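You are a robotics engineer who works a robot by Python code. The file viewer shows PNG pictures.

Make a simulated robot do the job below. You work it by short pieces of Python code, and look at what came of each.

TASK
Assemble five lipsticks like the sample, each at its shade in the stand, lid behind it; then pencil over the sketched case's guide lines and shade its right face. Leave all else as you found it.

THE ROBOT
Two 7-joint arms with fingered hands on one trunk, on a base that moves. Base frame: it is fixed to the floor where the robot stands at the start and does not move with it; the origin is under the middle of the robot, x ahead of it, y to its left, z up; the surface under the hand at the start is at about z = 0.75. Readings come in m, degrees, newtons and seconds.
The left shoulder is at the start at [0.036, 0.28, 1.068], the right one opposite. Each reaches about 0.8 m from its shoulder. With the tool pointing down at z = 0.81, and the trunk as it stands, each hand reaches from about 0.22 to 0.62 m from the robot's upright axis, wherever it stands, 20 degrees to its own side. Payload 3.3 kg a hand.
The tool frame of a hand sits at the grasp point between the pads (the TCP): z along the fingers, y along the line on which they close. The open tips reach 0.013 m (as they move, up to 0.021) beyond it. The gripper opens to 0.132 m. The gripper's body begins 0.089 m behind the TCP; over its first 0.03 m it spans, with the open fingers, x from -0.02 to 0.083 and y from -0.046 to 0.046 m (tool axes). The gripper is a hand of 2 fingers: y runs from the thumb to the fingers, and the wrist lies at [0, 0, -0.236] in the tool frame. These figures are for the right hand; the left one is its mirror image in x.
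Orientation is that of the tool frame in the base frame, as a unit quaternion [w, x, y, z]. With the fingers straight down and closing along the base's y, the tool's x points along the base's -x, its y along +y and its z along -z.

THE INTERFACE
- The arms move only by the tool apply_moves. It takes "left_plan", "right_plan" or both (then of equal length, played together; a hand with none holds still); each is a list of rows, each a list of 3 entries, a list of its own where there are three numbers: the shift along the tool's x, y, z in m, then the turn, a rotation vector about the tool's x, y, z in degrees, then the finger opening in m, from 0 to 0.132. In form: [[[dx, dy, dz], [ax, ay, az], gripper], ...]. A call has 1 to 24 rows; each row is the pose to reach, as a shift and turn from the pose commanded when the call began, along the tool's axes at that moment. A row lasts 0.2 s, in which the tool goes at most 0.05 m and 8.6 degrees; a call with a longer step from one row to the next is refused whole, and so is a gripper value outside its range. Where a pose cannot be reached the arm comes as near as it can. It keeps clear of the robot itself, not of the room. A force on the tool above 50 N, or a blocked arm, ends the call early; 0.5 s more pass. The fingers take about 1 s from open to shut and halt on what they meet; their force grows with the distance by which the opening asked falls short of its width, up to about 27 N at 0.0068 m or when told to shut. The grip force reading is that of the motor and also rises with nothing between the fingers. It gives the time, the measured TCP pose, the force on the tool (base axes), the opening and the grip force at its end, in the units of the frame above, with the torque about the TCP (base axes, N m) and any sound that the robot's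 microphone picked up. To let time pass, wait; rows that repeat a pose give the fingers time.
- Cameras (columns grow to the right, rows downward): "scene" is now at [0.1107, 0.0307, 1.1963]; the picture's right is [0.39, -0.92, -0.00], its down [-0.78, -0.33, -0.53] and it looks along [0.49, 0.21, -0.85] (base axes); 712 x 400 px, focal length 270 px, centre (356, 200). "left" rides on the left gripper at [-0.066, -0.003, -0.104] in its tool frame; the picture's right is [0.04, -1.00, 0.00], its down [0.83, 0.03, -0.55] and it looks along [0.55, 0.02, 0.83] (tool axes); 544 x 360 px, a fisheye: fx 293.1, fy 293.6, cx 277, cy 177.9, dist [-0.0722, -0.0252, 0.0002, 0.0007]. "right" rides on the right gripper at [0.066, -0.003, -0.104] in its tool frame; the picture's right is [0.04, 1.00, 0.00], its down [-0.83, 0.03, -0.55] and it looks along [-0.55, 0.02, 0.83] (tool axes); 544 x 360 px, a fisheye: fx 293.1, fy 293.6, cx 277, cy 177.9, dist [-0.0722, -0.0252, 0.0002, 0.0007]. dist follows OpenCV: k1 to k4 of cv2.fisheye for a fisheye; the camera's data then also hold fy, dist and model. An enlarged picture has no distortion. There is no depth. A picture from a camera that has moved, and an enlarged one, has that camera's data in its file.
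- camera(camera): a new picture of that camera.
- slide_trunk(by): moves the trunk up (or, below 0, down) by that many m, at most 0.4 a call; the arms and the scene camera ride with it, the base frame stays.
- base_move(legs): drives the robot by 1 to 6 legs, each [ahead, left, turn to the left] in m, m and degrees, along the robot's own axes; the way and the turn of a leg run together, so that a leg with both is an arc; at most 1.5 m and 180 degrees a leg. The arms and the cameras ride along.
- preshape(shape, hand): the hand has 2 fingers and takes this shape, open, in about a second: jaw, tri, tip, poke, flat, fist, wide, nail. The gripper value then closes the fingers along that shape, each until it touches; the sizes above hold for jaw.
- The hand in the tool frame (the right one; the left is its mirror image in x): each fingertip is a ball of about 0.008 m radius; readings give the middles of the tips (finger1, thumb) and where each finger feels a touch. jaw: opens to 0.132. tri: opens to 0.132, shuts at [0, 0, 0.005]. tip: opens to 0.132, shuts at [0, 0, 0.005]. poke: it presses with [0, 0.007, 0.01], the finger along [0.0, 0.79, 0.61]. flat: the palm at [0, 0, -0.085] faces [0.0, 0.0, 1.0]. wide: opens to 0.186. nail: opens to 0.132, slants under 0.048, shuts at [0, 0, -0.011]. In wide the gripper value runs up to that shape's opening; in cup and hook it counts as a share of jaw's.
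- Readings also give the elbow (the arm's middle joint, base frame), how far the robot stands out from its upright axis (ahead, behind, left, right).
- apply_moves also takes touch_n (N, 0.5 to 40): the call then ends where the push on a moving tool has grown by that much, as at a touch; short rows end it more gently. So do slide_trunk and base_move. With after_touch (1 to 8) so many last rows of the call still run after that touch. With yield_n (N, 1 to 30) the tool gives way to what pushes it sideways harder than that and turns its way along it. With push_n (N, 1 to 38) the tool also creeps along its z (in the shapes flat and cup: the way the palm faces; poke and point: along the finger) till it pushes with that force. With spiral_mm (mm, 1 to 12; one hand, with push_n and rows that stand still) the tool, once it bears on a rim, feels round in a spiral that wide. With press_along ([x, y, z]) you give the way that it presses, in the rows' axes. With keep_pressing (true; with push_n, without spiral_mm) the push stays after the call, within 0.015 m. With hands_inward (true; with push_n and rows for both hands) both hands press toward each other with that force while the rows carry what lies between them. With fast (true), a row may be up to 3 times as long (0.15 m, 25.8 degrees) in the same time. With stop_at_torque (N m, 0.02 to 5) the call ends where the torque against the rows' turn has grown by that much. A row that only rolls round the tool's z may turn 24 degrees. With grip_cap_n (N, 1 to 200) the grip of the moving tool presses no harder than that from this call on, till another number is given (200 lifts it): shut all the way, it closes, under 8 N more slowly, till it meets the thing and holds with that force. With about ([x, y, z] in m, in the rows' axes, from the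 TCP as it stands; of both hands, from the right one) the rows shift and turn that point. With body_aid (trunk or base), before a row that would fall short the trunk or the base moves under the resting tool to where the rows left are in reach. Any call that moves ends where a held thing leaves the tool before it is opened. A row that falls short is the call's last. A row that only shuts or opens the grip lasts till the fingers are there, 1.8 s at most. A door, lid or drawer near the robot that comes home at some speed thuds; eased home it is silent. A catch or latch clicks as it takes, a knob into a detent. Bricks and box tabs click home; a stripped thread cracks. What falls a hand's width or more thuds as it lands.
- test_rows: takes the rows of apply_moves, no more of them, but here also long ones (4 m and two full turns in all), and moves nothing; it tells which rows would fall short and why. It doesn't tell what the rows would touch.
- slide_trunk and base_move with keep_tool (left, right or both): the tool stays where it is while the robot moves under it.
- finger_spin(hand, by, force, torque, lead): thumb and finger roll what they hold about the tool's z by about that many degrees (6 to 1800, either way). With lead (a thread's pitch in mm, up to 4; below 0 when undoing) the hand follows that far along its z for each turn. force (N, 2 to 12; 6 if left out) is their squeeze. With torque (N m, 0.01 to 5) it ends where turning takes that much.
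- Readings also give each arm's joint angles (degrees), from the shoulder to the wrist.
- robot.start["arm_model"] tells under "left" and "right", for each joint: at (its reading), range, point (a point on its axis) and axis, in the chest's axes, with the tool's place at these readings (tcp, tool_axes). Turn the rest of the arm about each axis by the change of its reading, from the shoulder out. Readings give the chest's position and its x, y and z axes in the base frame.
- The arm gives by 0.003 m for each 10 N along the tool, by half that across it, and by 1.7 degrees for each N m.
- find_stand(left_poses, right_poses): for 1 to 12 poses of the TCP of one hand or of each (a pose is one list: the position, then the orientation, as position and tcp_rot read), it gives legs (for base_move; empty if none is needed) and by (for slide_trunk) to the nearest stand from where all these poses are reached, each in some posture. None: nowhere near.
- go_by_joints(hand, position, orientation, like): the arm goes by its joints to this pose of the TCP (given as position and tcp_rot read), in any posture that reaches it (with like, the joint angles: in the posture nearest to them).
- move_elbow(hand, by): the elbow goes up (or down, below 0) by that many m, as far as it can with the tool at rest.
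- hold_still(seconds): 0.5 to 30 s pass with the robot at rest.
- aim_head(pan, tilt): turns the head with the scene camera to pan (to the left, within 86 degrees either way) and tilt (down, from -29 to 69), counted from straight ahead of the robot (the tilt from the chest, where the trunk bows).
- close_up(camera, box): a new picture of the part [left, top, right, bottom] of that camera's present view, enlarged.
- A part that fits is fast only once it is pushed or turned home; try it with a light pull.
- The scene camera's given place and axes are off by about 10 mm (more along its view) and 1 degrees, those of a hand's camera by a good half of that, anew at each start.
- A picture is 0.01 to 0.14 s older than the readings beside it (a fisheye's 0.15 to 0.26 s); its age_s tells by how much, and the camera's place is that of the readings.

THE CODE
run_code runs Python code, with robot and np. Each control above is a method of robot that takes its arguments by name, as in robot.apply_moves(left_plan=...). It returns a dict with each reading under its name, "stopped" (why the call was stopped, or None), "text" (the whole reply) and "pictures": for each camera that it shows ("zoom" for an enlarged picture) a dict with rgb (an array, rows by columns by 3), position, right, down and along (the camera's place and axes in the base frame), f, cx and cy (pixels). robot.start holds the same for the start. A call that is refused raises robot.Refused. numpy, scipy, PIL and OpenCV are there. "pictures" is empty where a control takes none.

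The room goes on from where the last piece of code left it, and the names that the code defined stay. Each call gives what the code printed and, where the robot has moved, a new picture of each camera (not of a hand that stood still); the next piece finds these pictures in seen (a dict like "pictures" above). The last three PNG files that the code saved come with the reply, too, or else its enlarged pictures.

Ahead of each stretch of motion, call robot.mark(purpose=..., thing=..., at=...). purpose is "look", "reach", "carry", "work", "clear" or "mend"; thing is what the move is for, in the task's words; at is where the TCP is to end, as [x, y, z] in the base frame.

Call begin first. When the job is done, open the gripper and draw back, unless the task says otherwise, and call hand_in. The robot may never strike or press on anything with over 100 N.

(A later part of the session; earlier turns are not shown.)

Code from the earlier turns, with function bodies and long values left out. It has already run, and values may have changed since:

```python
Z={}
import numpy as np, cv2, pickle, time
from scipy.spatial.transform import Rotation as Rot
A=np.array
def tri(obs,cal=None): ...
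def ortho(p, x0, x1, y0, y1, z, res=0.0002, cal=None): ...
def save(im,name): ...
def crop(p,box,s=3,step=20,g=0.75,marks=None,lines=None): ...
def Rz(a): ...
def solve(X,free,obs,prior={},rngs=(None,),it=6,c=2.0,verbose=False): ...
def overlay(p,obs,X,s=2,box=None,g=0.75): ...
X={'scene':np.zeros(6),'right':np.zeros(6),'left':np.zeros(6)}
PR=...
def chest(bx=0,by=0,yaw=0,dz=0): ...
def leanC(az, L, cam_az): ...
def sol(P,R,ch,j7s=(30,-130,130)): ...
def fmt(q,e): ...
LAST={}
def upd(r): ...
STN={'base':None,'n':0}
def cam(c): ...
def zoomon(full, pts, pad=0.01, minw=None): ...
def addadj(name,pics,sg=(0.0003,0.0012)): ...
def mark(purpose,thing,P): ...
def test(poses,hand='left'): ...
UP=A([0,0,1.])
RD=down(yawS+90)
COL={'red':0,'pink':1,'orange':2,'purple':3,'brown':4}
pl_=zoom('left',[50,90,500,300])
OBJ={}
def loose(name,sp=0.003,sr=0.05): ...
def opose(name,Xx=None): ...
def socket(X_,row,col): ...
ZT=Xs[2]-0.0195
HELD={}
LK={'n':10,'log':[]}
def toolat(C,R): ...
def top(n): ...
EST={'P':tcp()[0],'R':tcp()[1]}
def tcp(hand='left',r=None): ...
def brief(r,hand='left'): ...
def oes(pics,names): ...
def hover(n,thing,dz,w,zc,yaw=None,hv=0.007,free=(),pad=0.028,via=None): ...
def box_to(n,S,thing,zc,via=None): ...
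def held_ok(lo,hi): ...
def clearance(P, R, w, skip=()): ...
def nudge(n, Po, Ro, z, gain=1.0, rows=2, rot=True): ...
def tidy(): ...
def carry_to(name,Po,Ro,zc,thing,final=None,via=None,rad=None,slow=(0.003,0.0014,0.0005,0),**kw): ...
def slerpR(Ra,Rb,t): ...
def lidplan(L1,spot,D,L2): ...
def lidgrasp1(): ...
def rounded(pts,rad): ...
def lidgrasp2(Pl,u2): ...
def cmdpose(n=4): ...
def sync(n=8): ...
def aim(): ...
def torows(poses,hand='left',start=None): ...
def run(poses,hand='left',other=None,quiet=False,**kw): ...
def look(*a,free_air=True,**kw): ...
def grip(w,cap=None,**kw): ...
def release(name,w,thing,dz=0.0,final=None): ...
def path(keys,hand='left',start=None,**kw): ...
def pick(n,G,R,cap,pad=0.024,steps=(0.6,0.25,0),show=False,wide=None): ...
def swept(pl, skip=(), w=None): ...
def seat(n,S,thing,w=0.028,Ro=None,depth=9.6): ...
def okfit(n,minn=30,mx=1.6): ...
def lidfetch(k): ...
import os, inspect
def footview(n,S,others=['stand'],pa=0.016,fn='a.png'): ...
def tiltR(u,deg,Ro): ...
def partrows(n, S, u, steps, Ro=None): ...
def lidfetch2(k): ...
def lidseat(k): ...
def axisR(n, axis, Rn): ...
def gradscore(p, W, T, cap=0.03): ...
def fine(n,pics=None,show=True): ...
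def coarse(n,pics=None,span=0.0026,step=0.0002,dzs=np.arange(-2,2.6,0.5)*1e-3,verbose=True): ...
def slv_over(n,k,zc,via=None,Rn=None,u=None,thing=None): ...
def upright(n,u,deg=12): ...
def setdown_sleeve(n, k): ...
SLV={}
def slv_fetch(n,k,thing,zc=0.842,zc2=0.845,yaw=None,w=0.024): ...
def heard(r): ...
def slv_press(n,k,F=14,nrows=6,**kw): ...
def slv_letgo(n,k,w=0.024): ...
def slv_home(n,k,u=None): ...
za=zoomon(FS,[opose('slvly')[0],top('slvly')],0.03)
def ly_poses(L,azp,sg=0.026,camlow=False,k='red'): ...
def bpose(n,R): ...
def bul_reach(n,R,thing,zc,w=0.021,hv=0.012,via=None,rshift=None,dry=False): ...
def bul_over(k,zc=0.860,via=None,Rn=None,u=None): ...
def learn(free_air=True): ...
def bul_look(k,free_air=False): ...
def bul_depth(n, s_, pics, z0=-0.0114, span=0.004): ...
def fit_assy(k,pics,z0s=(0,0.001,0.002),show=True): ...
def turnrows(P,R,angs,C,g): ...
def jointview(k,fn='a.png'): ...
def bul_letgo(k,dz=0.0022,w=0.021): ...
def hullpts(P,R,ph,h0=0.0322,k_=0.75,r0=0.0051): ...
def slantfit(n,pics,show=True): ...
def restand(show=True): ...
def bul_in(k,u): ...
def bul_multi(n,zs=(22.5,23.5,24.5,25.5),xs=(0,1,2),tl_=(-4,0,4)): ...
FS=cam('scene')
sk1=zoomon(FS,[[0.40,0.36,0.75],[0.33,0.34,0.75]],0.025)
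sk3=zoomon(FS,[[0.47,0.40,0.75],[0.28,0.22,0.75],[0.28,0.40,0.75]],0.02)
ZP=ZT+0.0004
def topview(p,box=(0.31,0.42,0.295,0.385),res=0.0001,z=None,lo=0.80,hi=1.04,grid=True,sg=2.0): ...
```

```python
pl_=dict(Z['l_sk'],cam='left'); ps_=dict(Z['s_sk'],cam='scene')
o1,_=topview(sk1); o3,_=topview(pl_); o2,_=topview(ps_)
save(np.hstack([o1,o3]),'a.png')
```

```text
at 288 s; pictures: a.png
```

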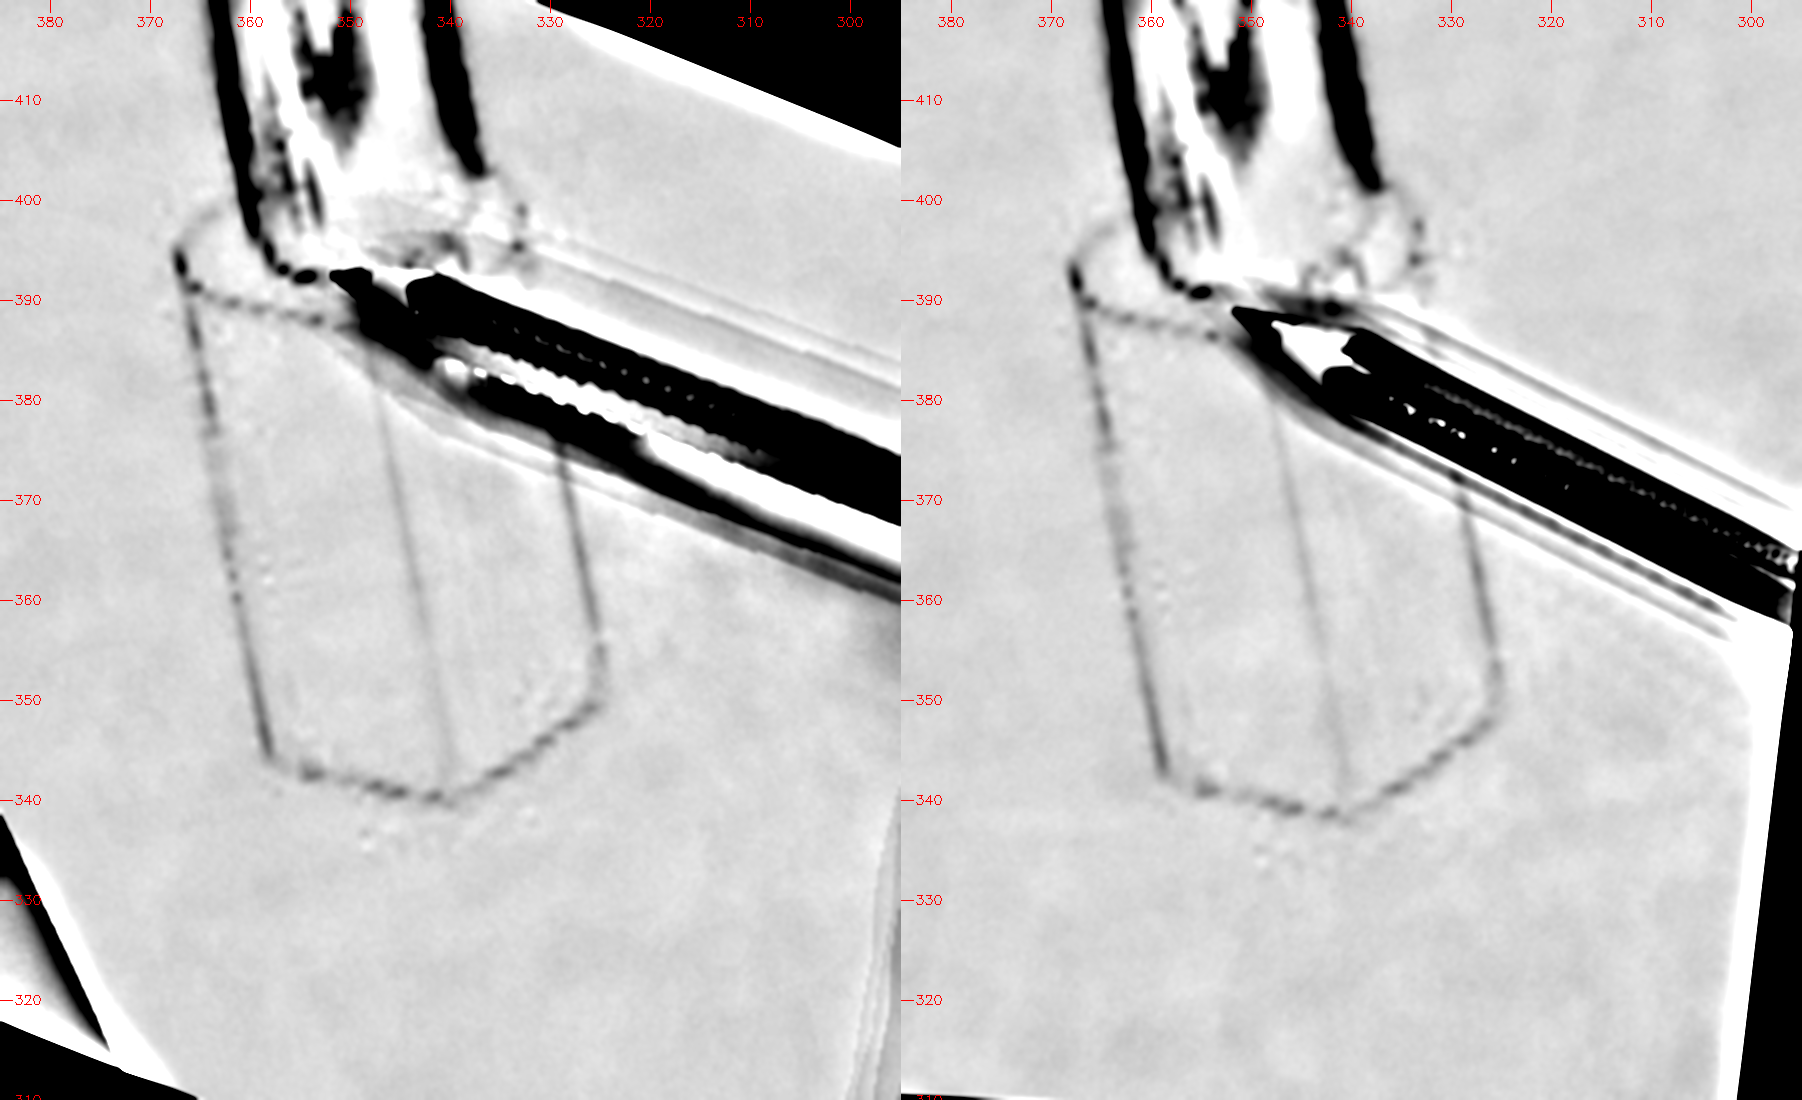

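```python
PT=A([0.391,0.352,ZP+0.0005]); PAZ=244; PAX=A([np.cos(np.radians(PAZ))*np.cos(0.166),np.sin(np.radians(PAZ))*np.cos(0.166),np.sin(0.166)])
def pen_pick(L,d=0.043):
    R=leanC(PAZ,L,PAZ+180); C=PT+PAX*d; C[2]=max(C[2],ZP+0.0083); return toolat(C,R),R
def pen_draw(L,E,camaz,tip=(0.365,0.345),d=0.043):
    ln=E-9.5-L; R=leanC(camaz,ln,camaz); a=np.radians(camaz+180); e=np.radians(E)
    return toolat(A([tip[0],tip[1],ZP])+d*A([np.cos(a)*np.cos(e),np.sin(a)*np.cos(e),np.sin(e)]),R),R
Mr=top('case_red')+UP*0.027
for bx,by in ((-0.010,0.112),(-0.04,0.107)):
  for hd in (-20,-12,-5):
    ch=chest(bx,by,hd); f=lambda PR_,j7s=(30,-130,130):(lambda q,e:'%s(%4.0f)'%(fmt(q,e),np.degrees(q[6])))(*sol(*PR_,ch,j7s))
    (G,R1),(G2,R2)=ly_poses(50,140)
    print(bx,hd,'ly pick',f((G,R1)),'place',f((G2,R2)),'| red pick',f(bpose('bul_red',RD),(30,)),'place',f((Mr+UP*0.02,RD),(30,)),'| pen pick',[f(pen_pick(L),(30,-60,100)) for L in (35,45,55)],'draw',[f(pen_draw(50,75,c_),(30,)) for c_ in (30,64,100)])
```

```text
-0.01 -20 ly pick   8( 159) place  18(  66) | red pick  10(  61) place  15(   8) | pen pick ['  9(  21)', '  6(  24)', '  1(  24)'] draw ['  6( -71)', '  7( -38)', '  2(   2)']
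-0.01 -12 ly pick  12( 160) place  26(  55) | red pick   3(  52) place  12(  -1) | pen pick ['  9(  10)', '  5(  13)', 'x15(  13)'] draw [' 11( -74)', ' 12( -41)', ' 12(  -1)']
-0.01 -5 ly pick  14( 158) place  29(  46) | red pick x9(  37) place x6(  16) | pen pick ['  8(   0)', '  2(   3)', 'x45(   4)'] draw [' 14( -79)', ' 15( -44)', ' 16(  -5)']
-0.04 -20 ly pick  13( 159) place  24(  55) | red pick  14(  55) place  13(  -0) | pen pick ['  8(  12)', '  5(  16)', '  1(  17)'] draw ['  6( -78)', '  7( -44)', '  8(  -5)']
-0.04 -12 ly pick  14( 158) place  29(  45) | red pick   6(  46) place   7(  -4) | pen pick ['  8(   1)', '  4(   5)', 'x2(   6)'] draw [' 11( -81)', ' 12( -47)', ' 13(  -7)']
-0.04 -5 ly pick  18( 154) place  32(  38) | red pick   0(  34) place x21(   5) | pen pick ['  7(  -8)', '  2(  -5)', 'x33(  -3)'] draw [' 13( -86)', ' 15( -51)', ' 17( -11)']
at 288 s; pictures: none, as the robot has not moved
```

```python
P0,R0_=aim(); pl=path([(P0+UP*0.056,R0_,0.026)],v=0.024); print(swept(pl)[:3])
mark('clear','orange lipstick',P0+UP*0.056); run(pl)
Pn=A([-0.0102,0.1121,0])+Rz(np.radians(28))@(aim()[0]-A([-0.0102,0.1121,0]))
mark('reach','lying sleeve (turn toward it)',Pn)
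r=upd(robot.base_move(legs=[[0,0,28]])); print(r['text'])
```

```text
[('bul_orange', 'finger', 3.7, 0), ('slv0', 'finger', 10.4, 0), ('bul_pink', 'finger', 16.8, 0)]
t 290.1 P [0.4917 0.0141 0.8871] F [-0.1, -0.7, 0.6] mean None w 0.0246 gf 0.1 touch 0 | stopped: None []
time: 292.0
left_position: [0.4801, 0.2638, 0.8873]
left_tcp_rot: [0.006, 0.989, -0.148, -0.003]
left_contact_force: [0.5, 0.7, -0.5]
left_ft_torque: [0.0, 0.02, 0.01]
left_gripper_width: 0.0246
left_gripper_force: 0.0
left_shape: jaw
left_fingertips: [[0.0012, 0.0211, 0.005], [0.0002, -0.021, 0.005]]
left_joint angles: [134.1, 28.8, -124.3, 94.2, -73.8, 33.1, 58.7]
left_elbow: [0.3383, 0.4317, 1.2148]
right_position: [0.3228, -0.1912, 0.9587]
right_tcp_rot: [-0.001, 0.137, 0.991, 0.0]
right_contact_force: [-0.2, -0.5, 0.5]
right_ft_torque: [0.01, 0.04, -0.01]
right_gripper_width: 0.1319
right_gripper_force: 0.0
right_shape: jaw
right_fingertips: [[-0.0003, 0.0746, 0.0048], [-0.0002, -0.0739, 0.0053]]
right_joint angles: [145.2, 17.1, -123.3, 94.7, -71.7, 46.1, 70.7]
right_elbow: [0.1182, -0.2796, 1.2705]
trunk travel left (down, up): [-0.341, 0.42]
robot x, y, heading: [-0.0123, 0.1172, -15.7]
stands out: [0.482, 0.292, 0.475, 0.413]
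chest position: [0.0088, 0.1087, 1.0588]
chest axes: [[0.9589, -0.2704, -0.0857], [0.2714, 0.9625, -0.0002], [0.0826, -0.023, 0.9963]]
head pan, tilt: [22.7, 57.5]
at 292 s; pictures: scene, right, left
```

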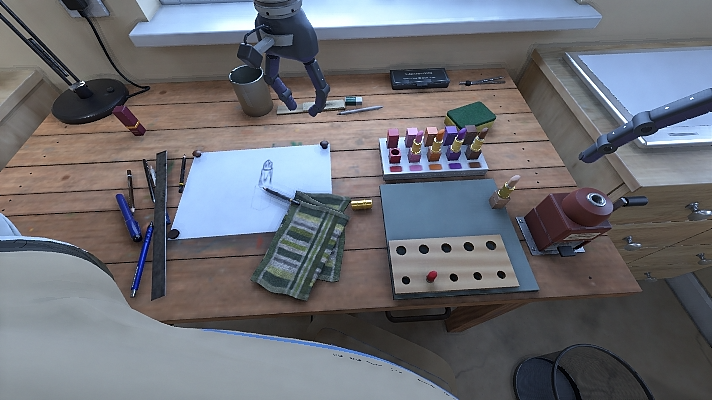

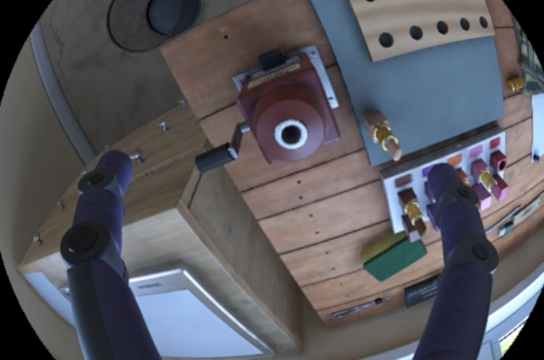

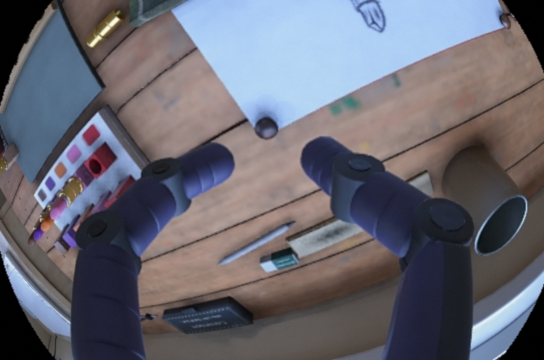

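```python
print(X['b1'],PR.get('b1'),X[LK['as']]*1000)
X['b2']=X['b1'].copy(); STN['base']='b2'; PR['b2']=(X['b1'].copy(),A([0.02,0.02,0.05]))
upd(robot.hold_still(seconds=0.5))
FS=cam('scene'); FL=cam('left'); addadj('asS2',[FS],(0.001,0.004)); X['asS2']=X[LK['as']].copy(); PR['asS2']=(X['asS2'].copy(),A([0.0005]*3+[0.002]*3))
w1=zoomon(FS,[[0.25,-0.1,0.77],[0.23,0.08,0.77],[0.53,0.13,0.77],[0.56,-0.09,0.77]],0.01); w2=zoomon(FS,[socket(X,r_,c_)+UP*h_ for r_ in (0,1) for c_ in (0,4) for h_ in (0,0.06)],0.015)
HELD.clear()
for m in ('bul_orange',): pass
of=oes([w1],['stand','rack','case_s','case_red']+['lid_'+k for k in COL]); 
for o in of: o.measure(X,3)
save(overlay(w1,of,X,s=2,g=0.7),'b.png')
solve(X,['b2'],of,PR,rngs=(14,10,6,3),it=4,c=4)
of=oes([w1,w2],[m for m in OBJ if m not in('bul_orange',SLV['orange'],'case_orange')]); solve(X,['b2','asS2'],of,PR,rngs=(4,2.5,1.5),it=4)
print(X['b2'],X['asS2']*1000,['%.2f'%np.median(np.abs(np.concatenate([o.res(X)*o.sig for o in of if o.p is p]))) for p in (w1,w2)])
save(np.vstack([overlay(w1,of,X,s=2,g=0.7),overlay(w2,of,X,s=2,g=0.7)]),'a.png')
```

```text
[ 0.0002 -0.0005  0.0031] (0, array([0.01, 0.01, 0.02])) [ 0.0588 -0.1591 -0.2458  0.2729 -0.5638 -1.4637]
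[-0.0001  0.0001  0.0033] [ 0.0587 -0.1587 -0.5735 -1.0992 -1.1275 -1.4638] ['0.19', '0.32']
at 293 s; pictures: scene, b.png, a.png
```

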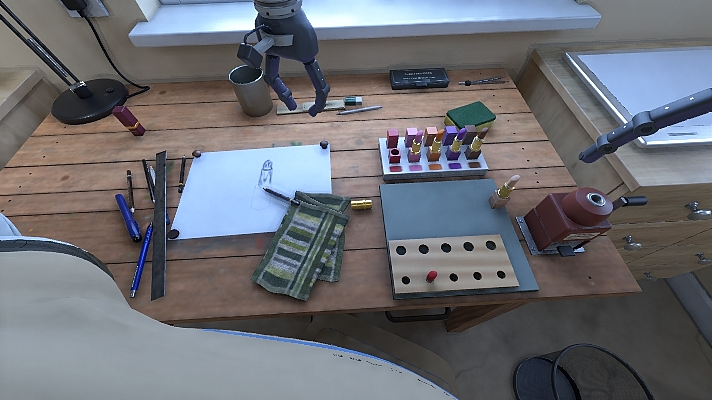

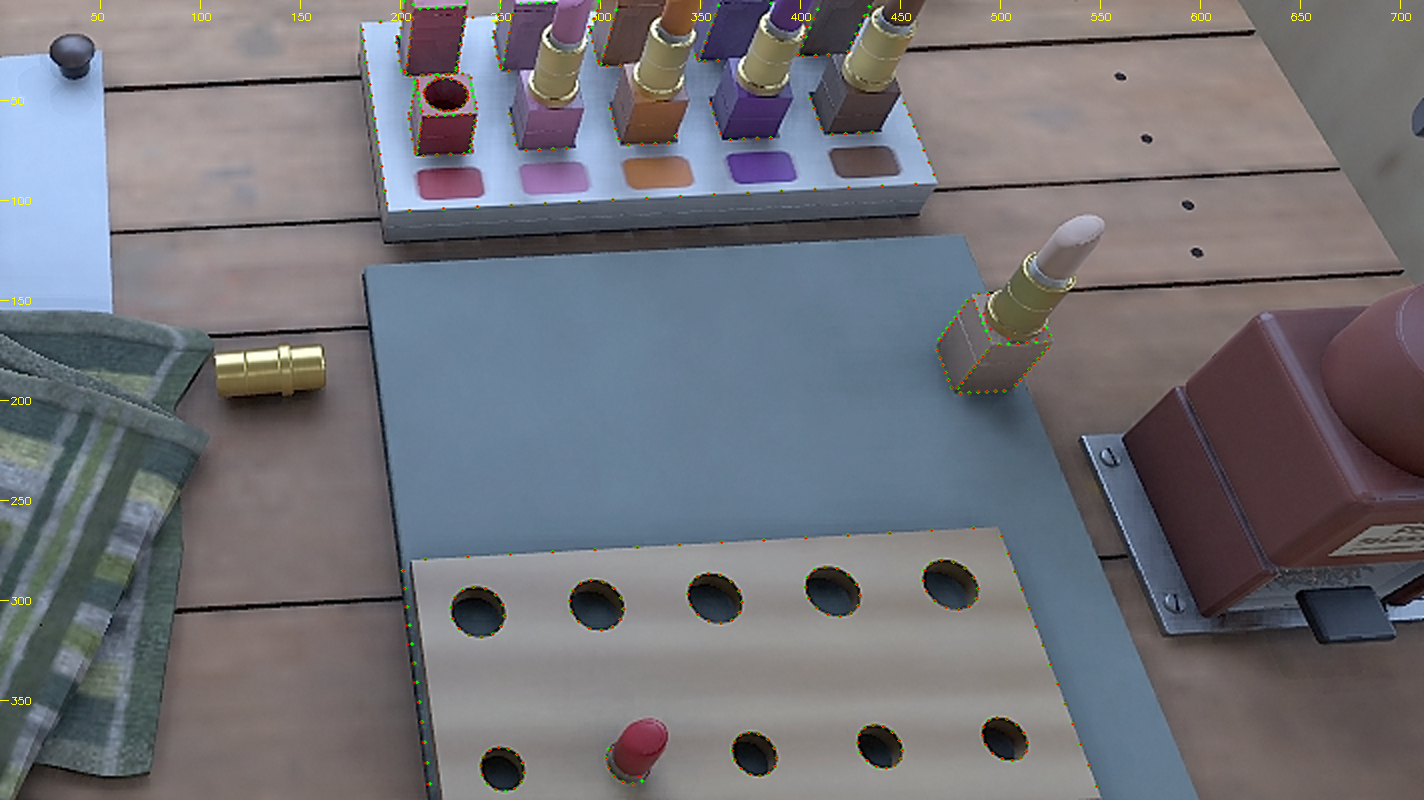

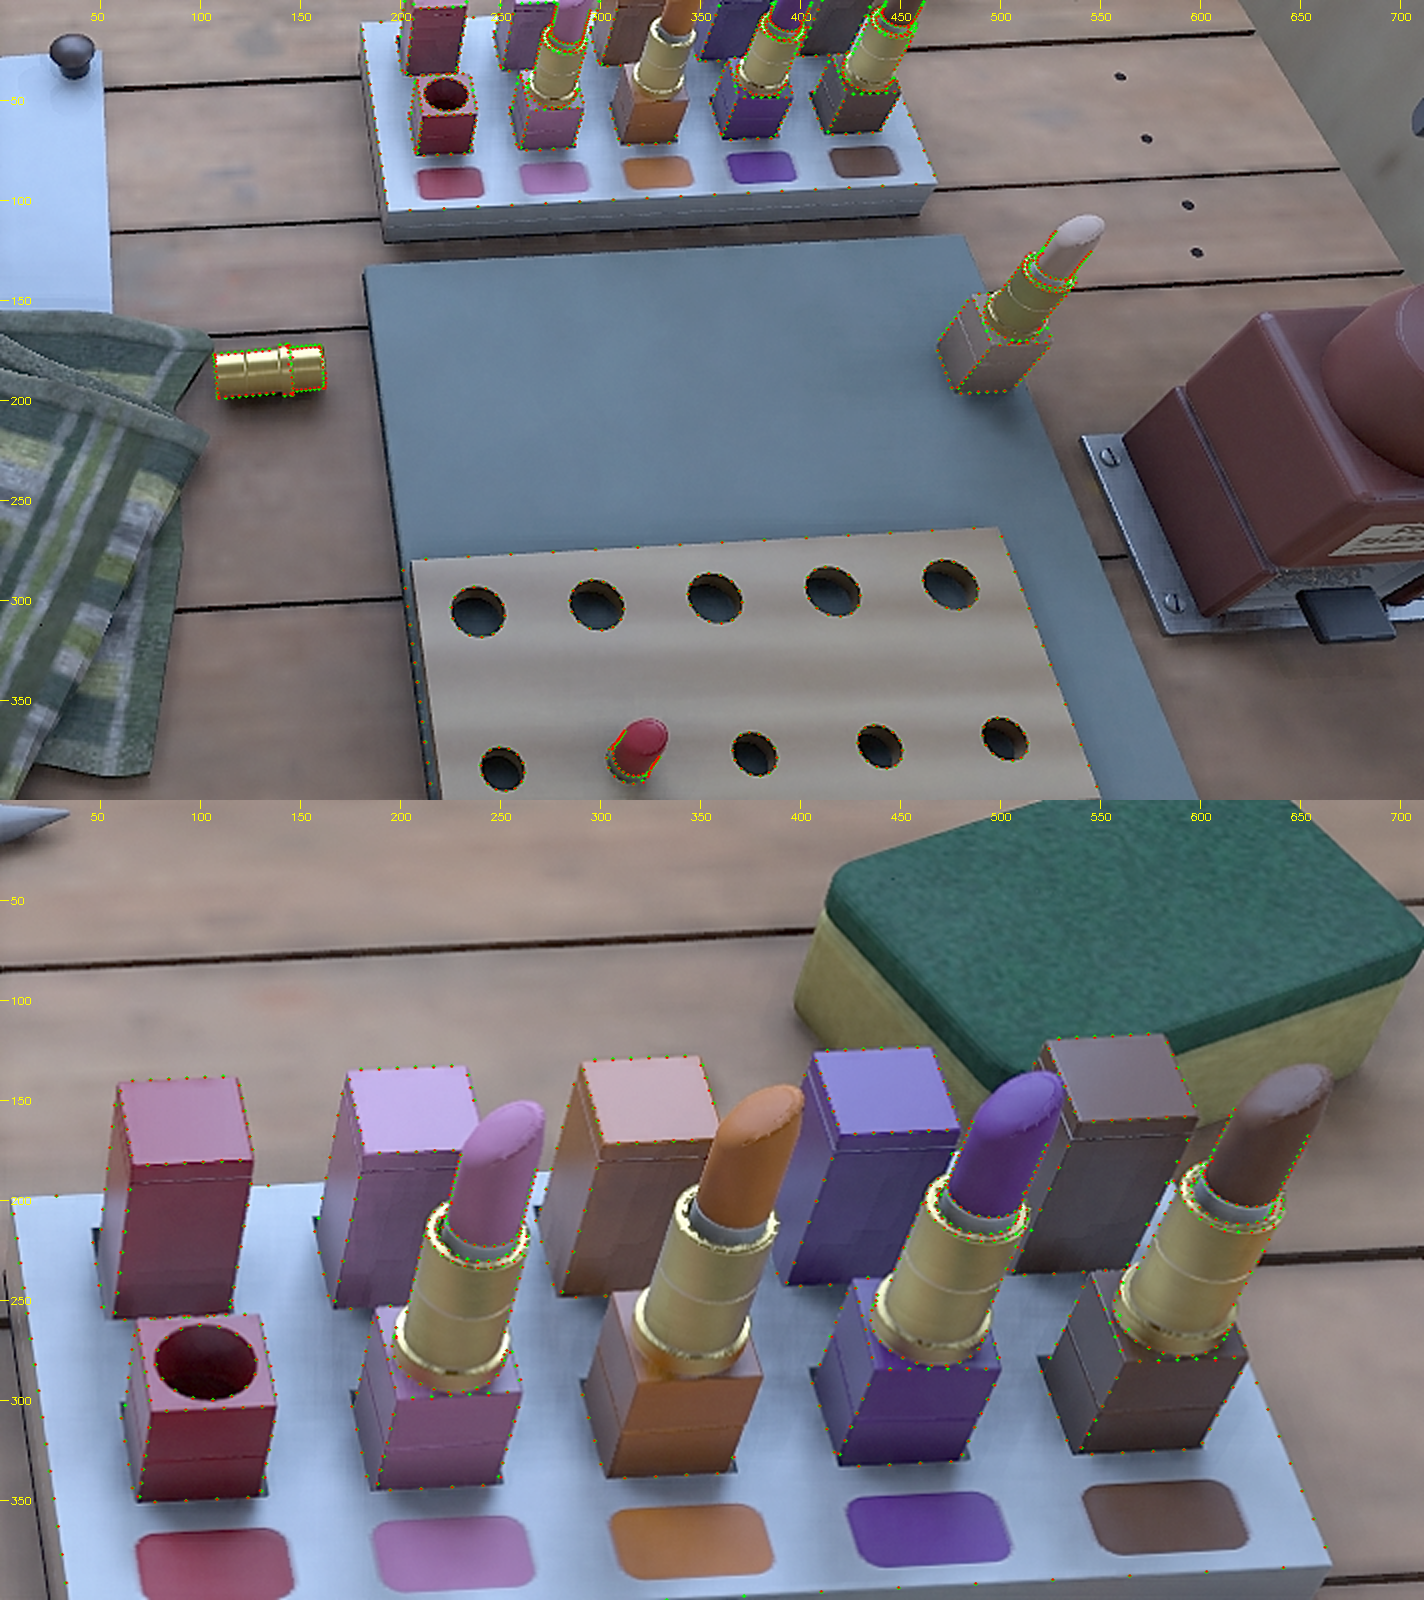

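```python
LK['as']='asS2'; X[LK['al']]=np.zeros(6); sync(); EST['P'],EST['R']=aim()
loose('slvly',0.002,0.05); PR['o_slvly']=(X['o_slvly'].copy(),A([0.003,0.003,0.0003,0.01,0.05,0.05]))
look([opose('slvly')[0],top('slvly')],free=['slvly'],pad=0.03,wide=[10,5,300,270],wait=False,show=False); tidy()
cl_s=zoomon(LK['FS'],[[0.36,0.17,0.76]],0.045); cl_l=zoomon(LK['FL'],[[0.36,0.17,0.76]],0.045)
print(cl_l['rgb'].shape)
ims=[crop(za,[100,100,500,400],s=2.4,step=50,g=0.6),crop(cl_s,[130,50,530,350],s=2.4,step=50,g=0.6)]
save(np.hstack(ims),'a.png')
```

```text
look: miss mm [ 2.07 -1.51  0.48] deg [ 0.12  0.15 -0.04] fit ['728/0.39', '1044/0.20', '0/0.00', '6/0.16'] tcp [0.4792 0.2642 0.8875] adj [-0.7 -3.  -0.9  1.  -3.9 -3.6]
   slvly [372.32 127.94 758.71] axis deg [-10.07  56.33] yaw 26.6 fit 98/0.98 73/0.77 sd [0.09 0.06 0.13] 
  true-cmd mm [ 0.74 -2.54 -0.21] deg [ 0.26 -0.28 -0.16] bias [-0.14 -1.7  -0.42]
   case_pink [485.29  51.81 759.74] axis [ 0.03 -0.02] yaw 10.4 n 34 med 0.23 sd [0.16 0.07 0.1 ]
   case_purple [499.49 -26.94 759.92] axis [ 0.03 -0.02] yaw 5.7 n 33 med 0.36 sd [0.16 0.08 0.1 ]
   case_orange [492.78  12.57 759.86] axis [-0.   -0.01] yaw 9.6 n 66 med 0.15 sd [0.14 0.06 0.1 ]
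   bul_orange [492.65  12.13 807.88] axis [-0. -0.] yaw -0.0 n 34 med 0.35 sd [0.17 0.08 0.1 ]
   slv0 [492.37  12.52 779.85] axis [0.01 0.04] yaw 0.0 n 62 med 0.42 sd [0.15 0.08 0.1 ]
   case_orange [492.78  12.57 759.86] axis [-0.   -0.01] yaw 9.6 n 66 med 0.15 sd [0.14 0.06 0.1 ]
(544, 544, 3)
at 293 s; pictures: scene, a.png
```

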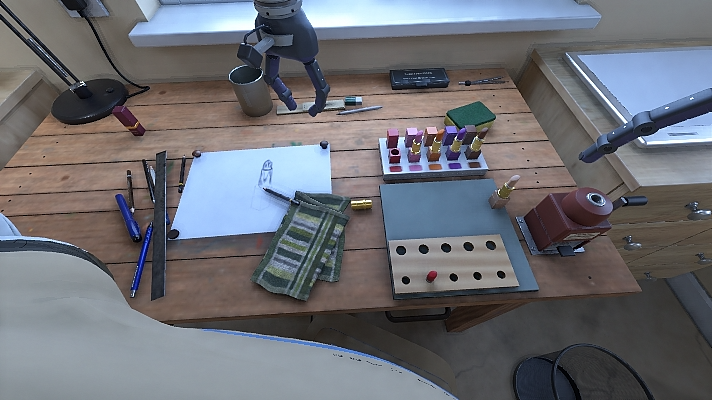

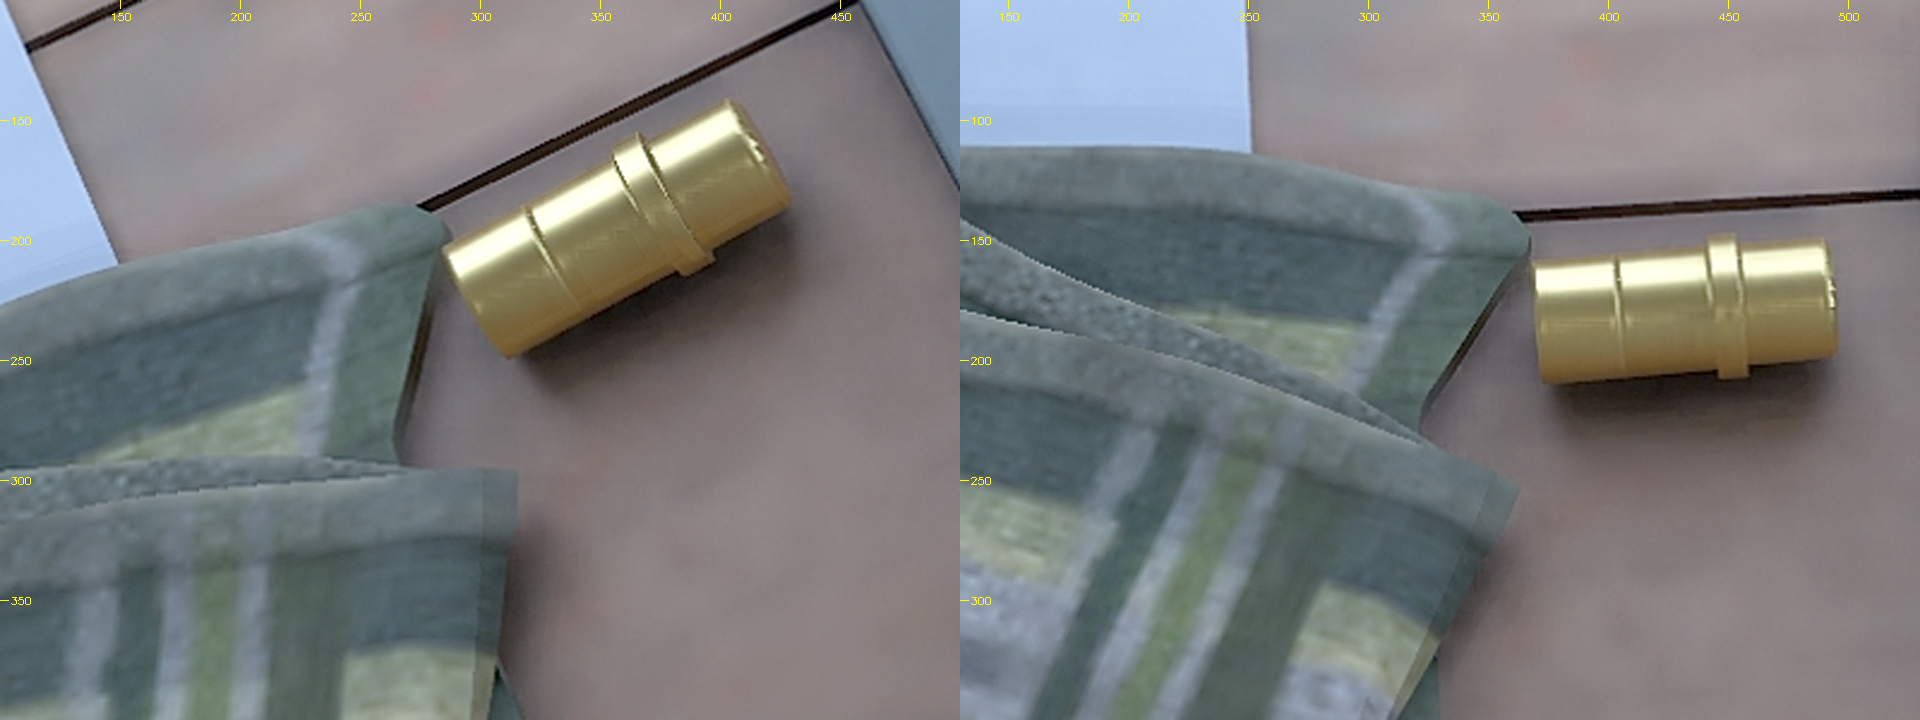

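```python
print(tri([(za,A([315.5,296])),(cl_s,A([363,252]))]), tri([(za,A([286,194])),(cl_s,A([367,150]))]))
cl2=zoomon(LK['FS'],[[0.40,0.36,0.75],[0.28,0.16,0.76],[0.39,0.15,0.76],[0.28,0.30,0.76]],0.01)
def sweep(pairs,box,zs,res=0.001,win=9):
    out=[]
    for z in zs:
        acc=0; wt=0
        for pa,pb in pairs:
            a_,b_=[ortho(p,*box,z,res/2).astype(np.float32).mean(2) for p in (pa,pb)]; ok=((a_>0)&(b_>0)).astype(np.float32)
            a_,b_=[np.log(cv2.GaussianBlur(i,(0,0),1.0)+8) for i in (a_,b_)]; G_=lambda i:cv2.GaussianBlur(i,(0,0),win)
            a_,b_=a_-G_(a_),b_-G_(b_); w_=(G_(ok)>0.9)
            acc=acc+w_*G_(a_*b_)/np.sqrt(G_(a_*a_)*G_(b_*b_)+1e-8); wt=wt+w_
        out.append(acc/np.maximum(wt,1))
    out=A(out); return zs[out.argmax(0)],out.max(0)
box=(0.29,0.40,0.15,0.31); zs=np.arange(0.748,0.785,0.001)
Hm,Cm=sweep([(za,cl2),(sk3,cl2)],box,zs)
print('     '+' '.join('%3d'%round(y*1000) for y in np.arange(0.30,0.149,-0.01)))
for x in np.arange(0.39,0.295,-0.01):
    print('%3d  '%round(x*1000)+' '.join(('%3d'%round((Hm[i,j]-ZT)*1000) if Cm[i,j]>0.75 else '  .') for y in np.arange(0.30,0.149,-0.01) for i,j in [(int((box[1]-x)/0.0005),min(int((box[3]-y)/0.0005),Hm.shape[1]-1))]))
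pen_s=zoomon(LK['FS'],[[0.392,0.352,0.75],[0.346,0.258,0.765]],0.012)
pen_l=dict(Z['l_pen'],cam='left')
save(np.vstack([crop(pen_s,[0,0,712,400],s=2,step=50,g=0.7),crop(sk1,[300,0,712,200],s=3.456,step=25,g=0.7)[:,:1424]]) if crop(sk1,[300,0,712,200],s=3.456,step=25,g=0.7).shape[1]>=1424 else crop(pen_s,[0,0,712,400],s=2,step=50,g=0.7),'a.png')
```

```text
(array([0.3398, 0.165 , 0.7597]), [0.12, 0.12]) (array([0.3826, 0.1694, 0.7507]), [0.04, 0.04])
     300 290 280 270 260 250 240 230 220 210 200 190 180 170 160 150
390   -2   7   9   9   8   3  18   4   4   3   3   1   9   3   2   3
380    2   7   7   8   9   9  19   6   5   5   4   4   4   6   8   7
370    6  11   9  10  10   8   1   7   6   5   4   3   3  12  12  12
360   13  14   9  12  13   9   3   9   9   7   6   4   3   2   1   2
350   24  25   8   9  12   8  24  12  10  10  10   7   3   3   3   6
340    3   6   7   8   8   8   8   4  21  10  10  10   8   8   6   1
330    6   7   8   9   9   8   8   8   8   8  11  13  15   5   1   1
320    5   6   8   9   9   8   8   8   8   8   8  10   4   8   9  13
310    6   7   9   9   8   8   9   8   7   8   8  10   5   3   1   2
300    2   5   9   9   8   7   8   7   6   7   7   9   6   3   1  -2
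at 293 s; pictures: a.png
```

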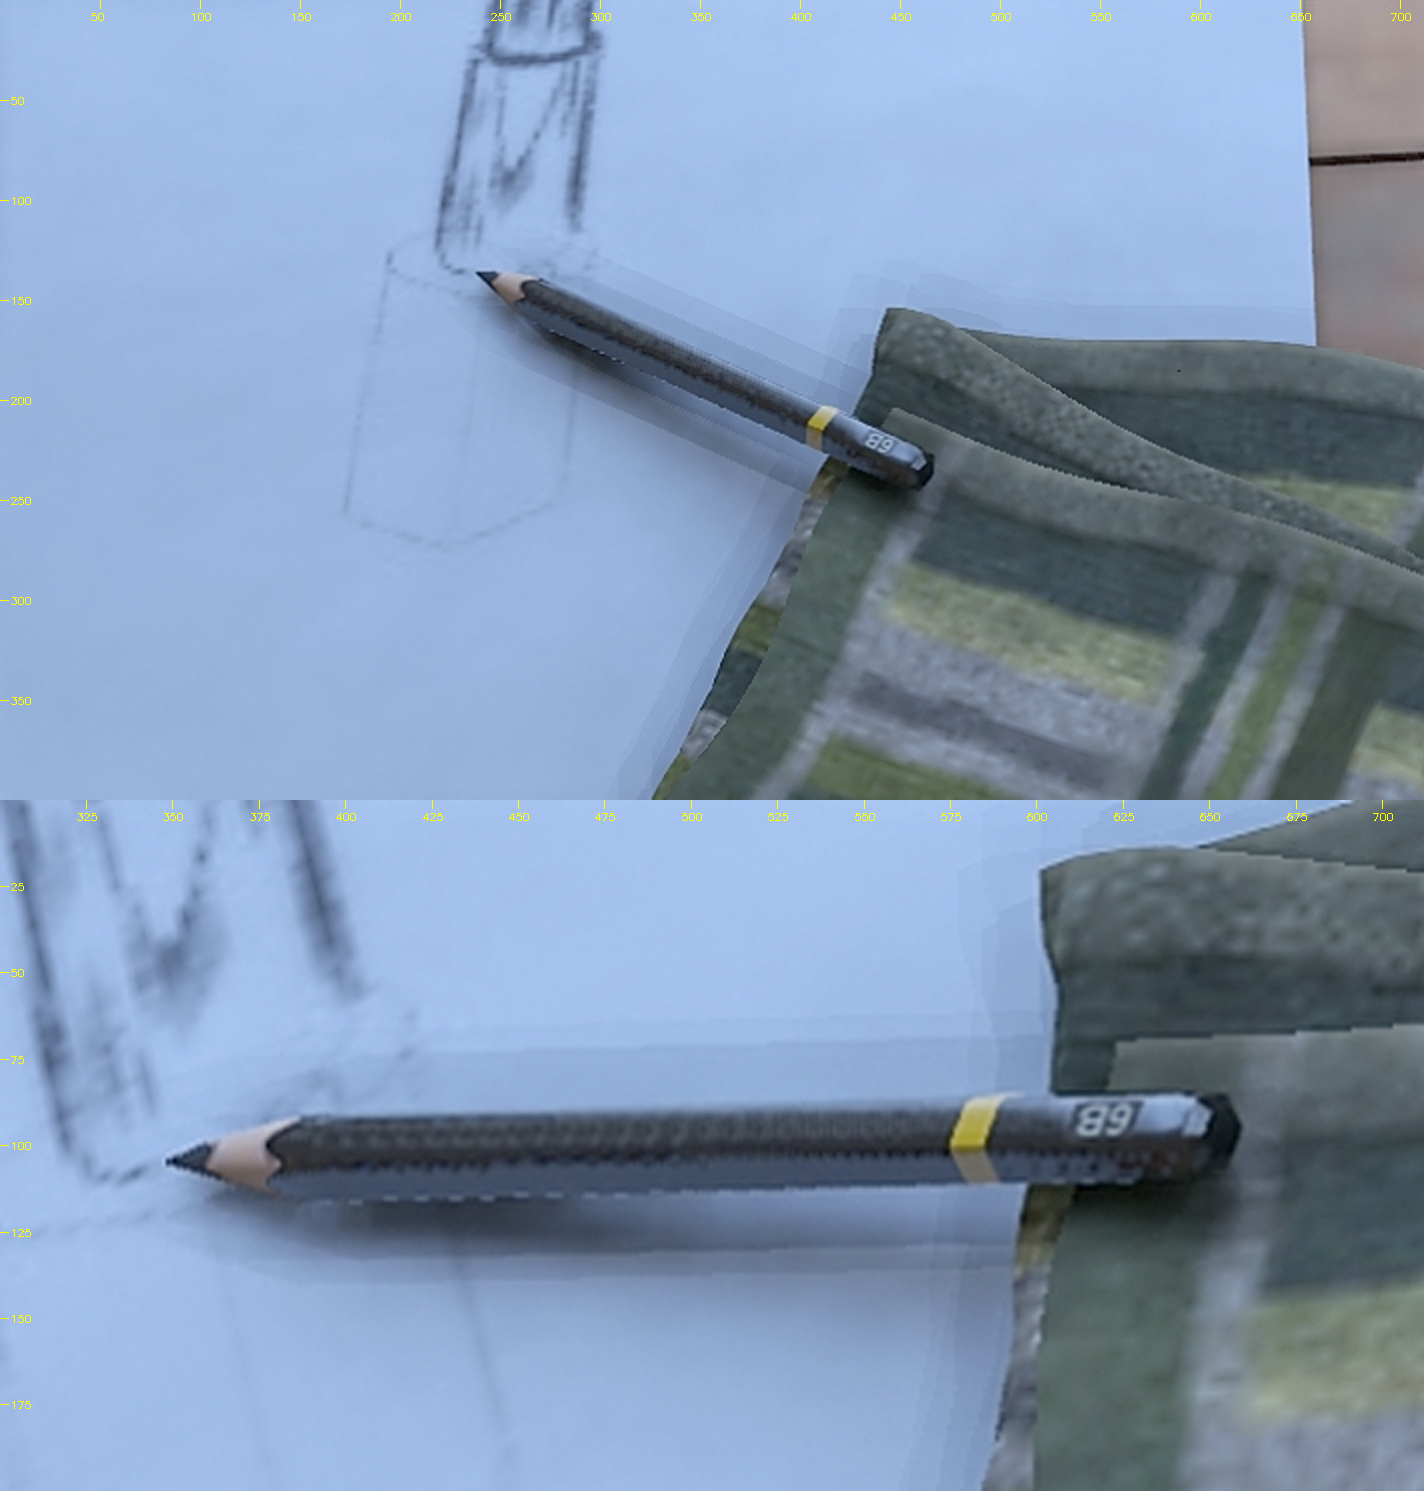

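```python
(G,R1),(G2,R2)=ly_poses(45,140,sg=0.025)
print(G,G2,clearance(G,R1,0.024,['slvly']),clearance(G2,R2,0.023,['slvly']))
P0,R0_=aim(); H=G+UP*0.013
keys=[(G+UP*0.06,R1,0.026),(H,R1,0.026)]
pl=path(keys,rad=0.03,v=0.036); print(len(pl),swept(pl),test(pl+[(G,R1,0.026)]).split('left fing')[0])
cont=path([(G+UP*0.05,R1,None),(G2+UP*0.04,R2,None),(G2,R2,None)],start=(G,R1),rad=0.02)
allp=pl[::2]+[(G,R1,0.026)]+cont[::2]+[cont[-1]]; print(len(allp),test(allp).split('left fing')[0])
print(np.degrees(Rot.from_matrix(R1@R0_.T).magnitude()),np.degrees(Rot.from_matrix(R2@R1.T).magnitude()))
```

```text
[0.3676 0.1554 0.762 ] [0.4745 0.0943 0.8075] [('table', 0.3), ('stand', 59.2), ('rack', 64.5)] [('case_red', 5.2), ('lid_red', 10.1), ('case_pink', 14.7)]
19 [('slvly', 'finger', 8.2, 18), ('table', 'finger', 13.3, 18), ('stand', 'finger', 58.7, 18), ('rack', 'finger', 64.3, 18), ('case_red', 'finger', 84.4, 18), ('lid_red', 'finger', 106.8, 11)] left hand would fall short: row 16, 17, 18 (row 16: joint 7 at its end (1 is at the shoulder); short by 0.005 m and 7.0 degrees; another posture of the arm reaches the last pose; with body_aid the robot looks for a place from which the rows are in reach)

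24 left hand would fall short: row 9, 13 (row 9: joint 7 at its end (1 is at the shoulder); short by 0.022 m and 11.0 degrees; another posture of the arm reaches the last pose; with body_aid the robot looks for a place from which the rows are in reach)

122.18380595266841 152.80530014357453
at 293 s; pictures: scene
```

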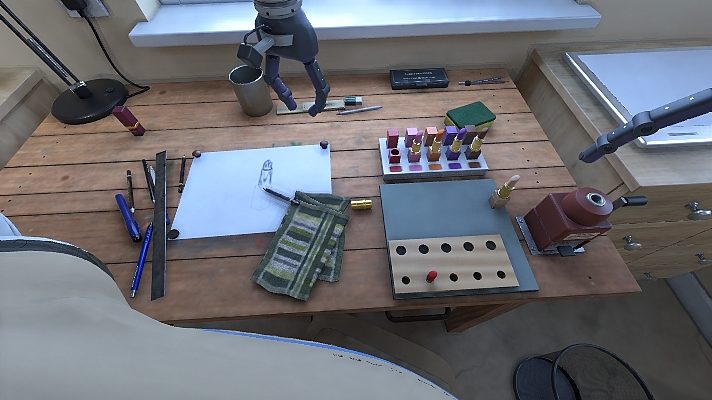

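```python
for L in (45,50,53):
  for lag in (0,12):
    (G,R1),(G2,R2)=ly_poses(L,140,sg=0.025); H=G+UP*0.013
    Rm=Rz(np.radians(-lag))@R1
    pl=path([(G+UP*0.055,Rm,0.026),(H,R1,0.026)],rad=0.03,v=0.036)
    t1=test(pl+[(G,R1,0.026)]).split('left fing')[0][:130]
    cont=path([(G+UP*0.02,R1,None),(G+UP*0.06+A([0.02,-0.005,0]),slerpR(R1,R2,0.25),None),(G2+UP*0.035,R2,None),(G2,R2,None)],start=(G,R1),rad=0.02)
    t2=test(pl[::3]+[(G,R1,0.026)]+cont[::2]+[cont[-1]]).split('left fing')[0][:130]
    print(L,lag,len(pl),t1.strip(),'|',t2.strip())
```

```text
45 0 19 left hand would fall short: row 16, 17, 18 (row 16: joint 7 at its end (1 is at the shoulder); short by 0.004 m and 6.0 degrees; a | left hand would fall short: row 6 (row 6: joint 7 at its end (1 is at the shoulder); short by 0.006 m and 6.0 degrees; another pos
45 12 18 every row is in reach | left hand would fall short: row 8 (row 8: joint 7 at its end (1 is at the shoulder); short by 0.004 m and 0.0 degrees; another pos
50 0 19 left hand would fall short: row 17 (row 17: joint 7 at its end (1 is at the shoulder); short by 0.007 m and 2.0 degrees; another p | every row is in reach
50 12 18 every row is in reach | every row is in reach
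53 0 19 every row is in reach | every row is in reach
53 12 18 every row is in reach | every row is in reach
at 293 s; pictures: scene
```

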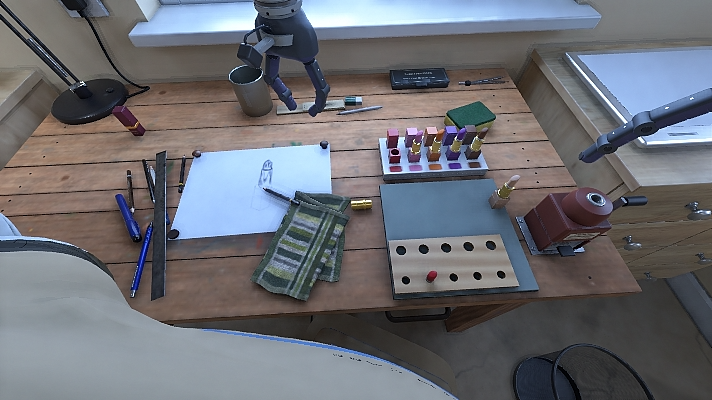

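```python
LL=51
(G,R1),(G2,R2)=ly_poses(LL,140,sg=0.025); H=G+UP*0.013
pl=path([(G+UP*0.055,Rz(np.radians(-12))@R1,0.026),(H,R1,0.026)],rad=0.03,v=0.036)
t=test(pl+[(G,R1,0.026)]).split('left fing')[0]; assert 'every row' in t
mark('reach','lying sleeve',G); run(pl)
PR['o_slvly']=(X['o_slvly'].copy(),A([0.003,0.003,0.0003,0.01,0.05,0.05]))
look([opose('slvly')[0],top('slvly')],free=['slvly'],pad=0.03,wide=[60,5,490,300])
(G,R1),_=ly_poses(LL,140,sg=0.025); print('to go',(G-tcp()[0])*1000,LAST['left_joint angles'],opose('slvly')[1][:,2])
```

```text
t 296.4 P [0.3676 0.1557 0.7747] F [1.3, -0.2, -0.5] mean None w 0.0247 gf 0.1 touch 0 | stopped: None []
look: miss mm [ 0.85 -1.3   0.17] deg [-0.19  0.62 -0.17] fit ['898/0.36', '1045/0.20', '0/0.00', '6/0.12'] tcp [0.3684 0.1544 0.7748] adj [ 1.2 -1.8  0.3  2.8 -3.5 -1.5]
   slvly [371.84 127.85 758.86] axis deg [-9.25 56.51] yaw 20.5 fit 91/1.17 49/0.77 sd [0.08 0.06 0.13] 
  true-cmd mm [ 0.7  -3.01 -0.25] deg [ 0.03  0.29 -0.32] bias [-0.03 -2.06 -0.41]
to go [ -0.9255   1.2994 -13.1749] [81.2, 66.6, -101.7, 133.6, -22.6, -12.9, 164.8] [-0.1614  0.9863 -0.0345]
at 297 s; pictures: scene, left, look0.png
```

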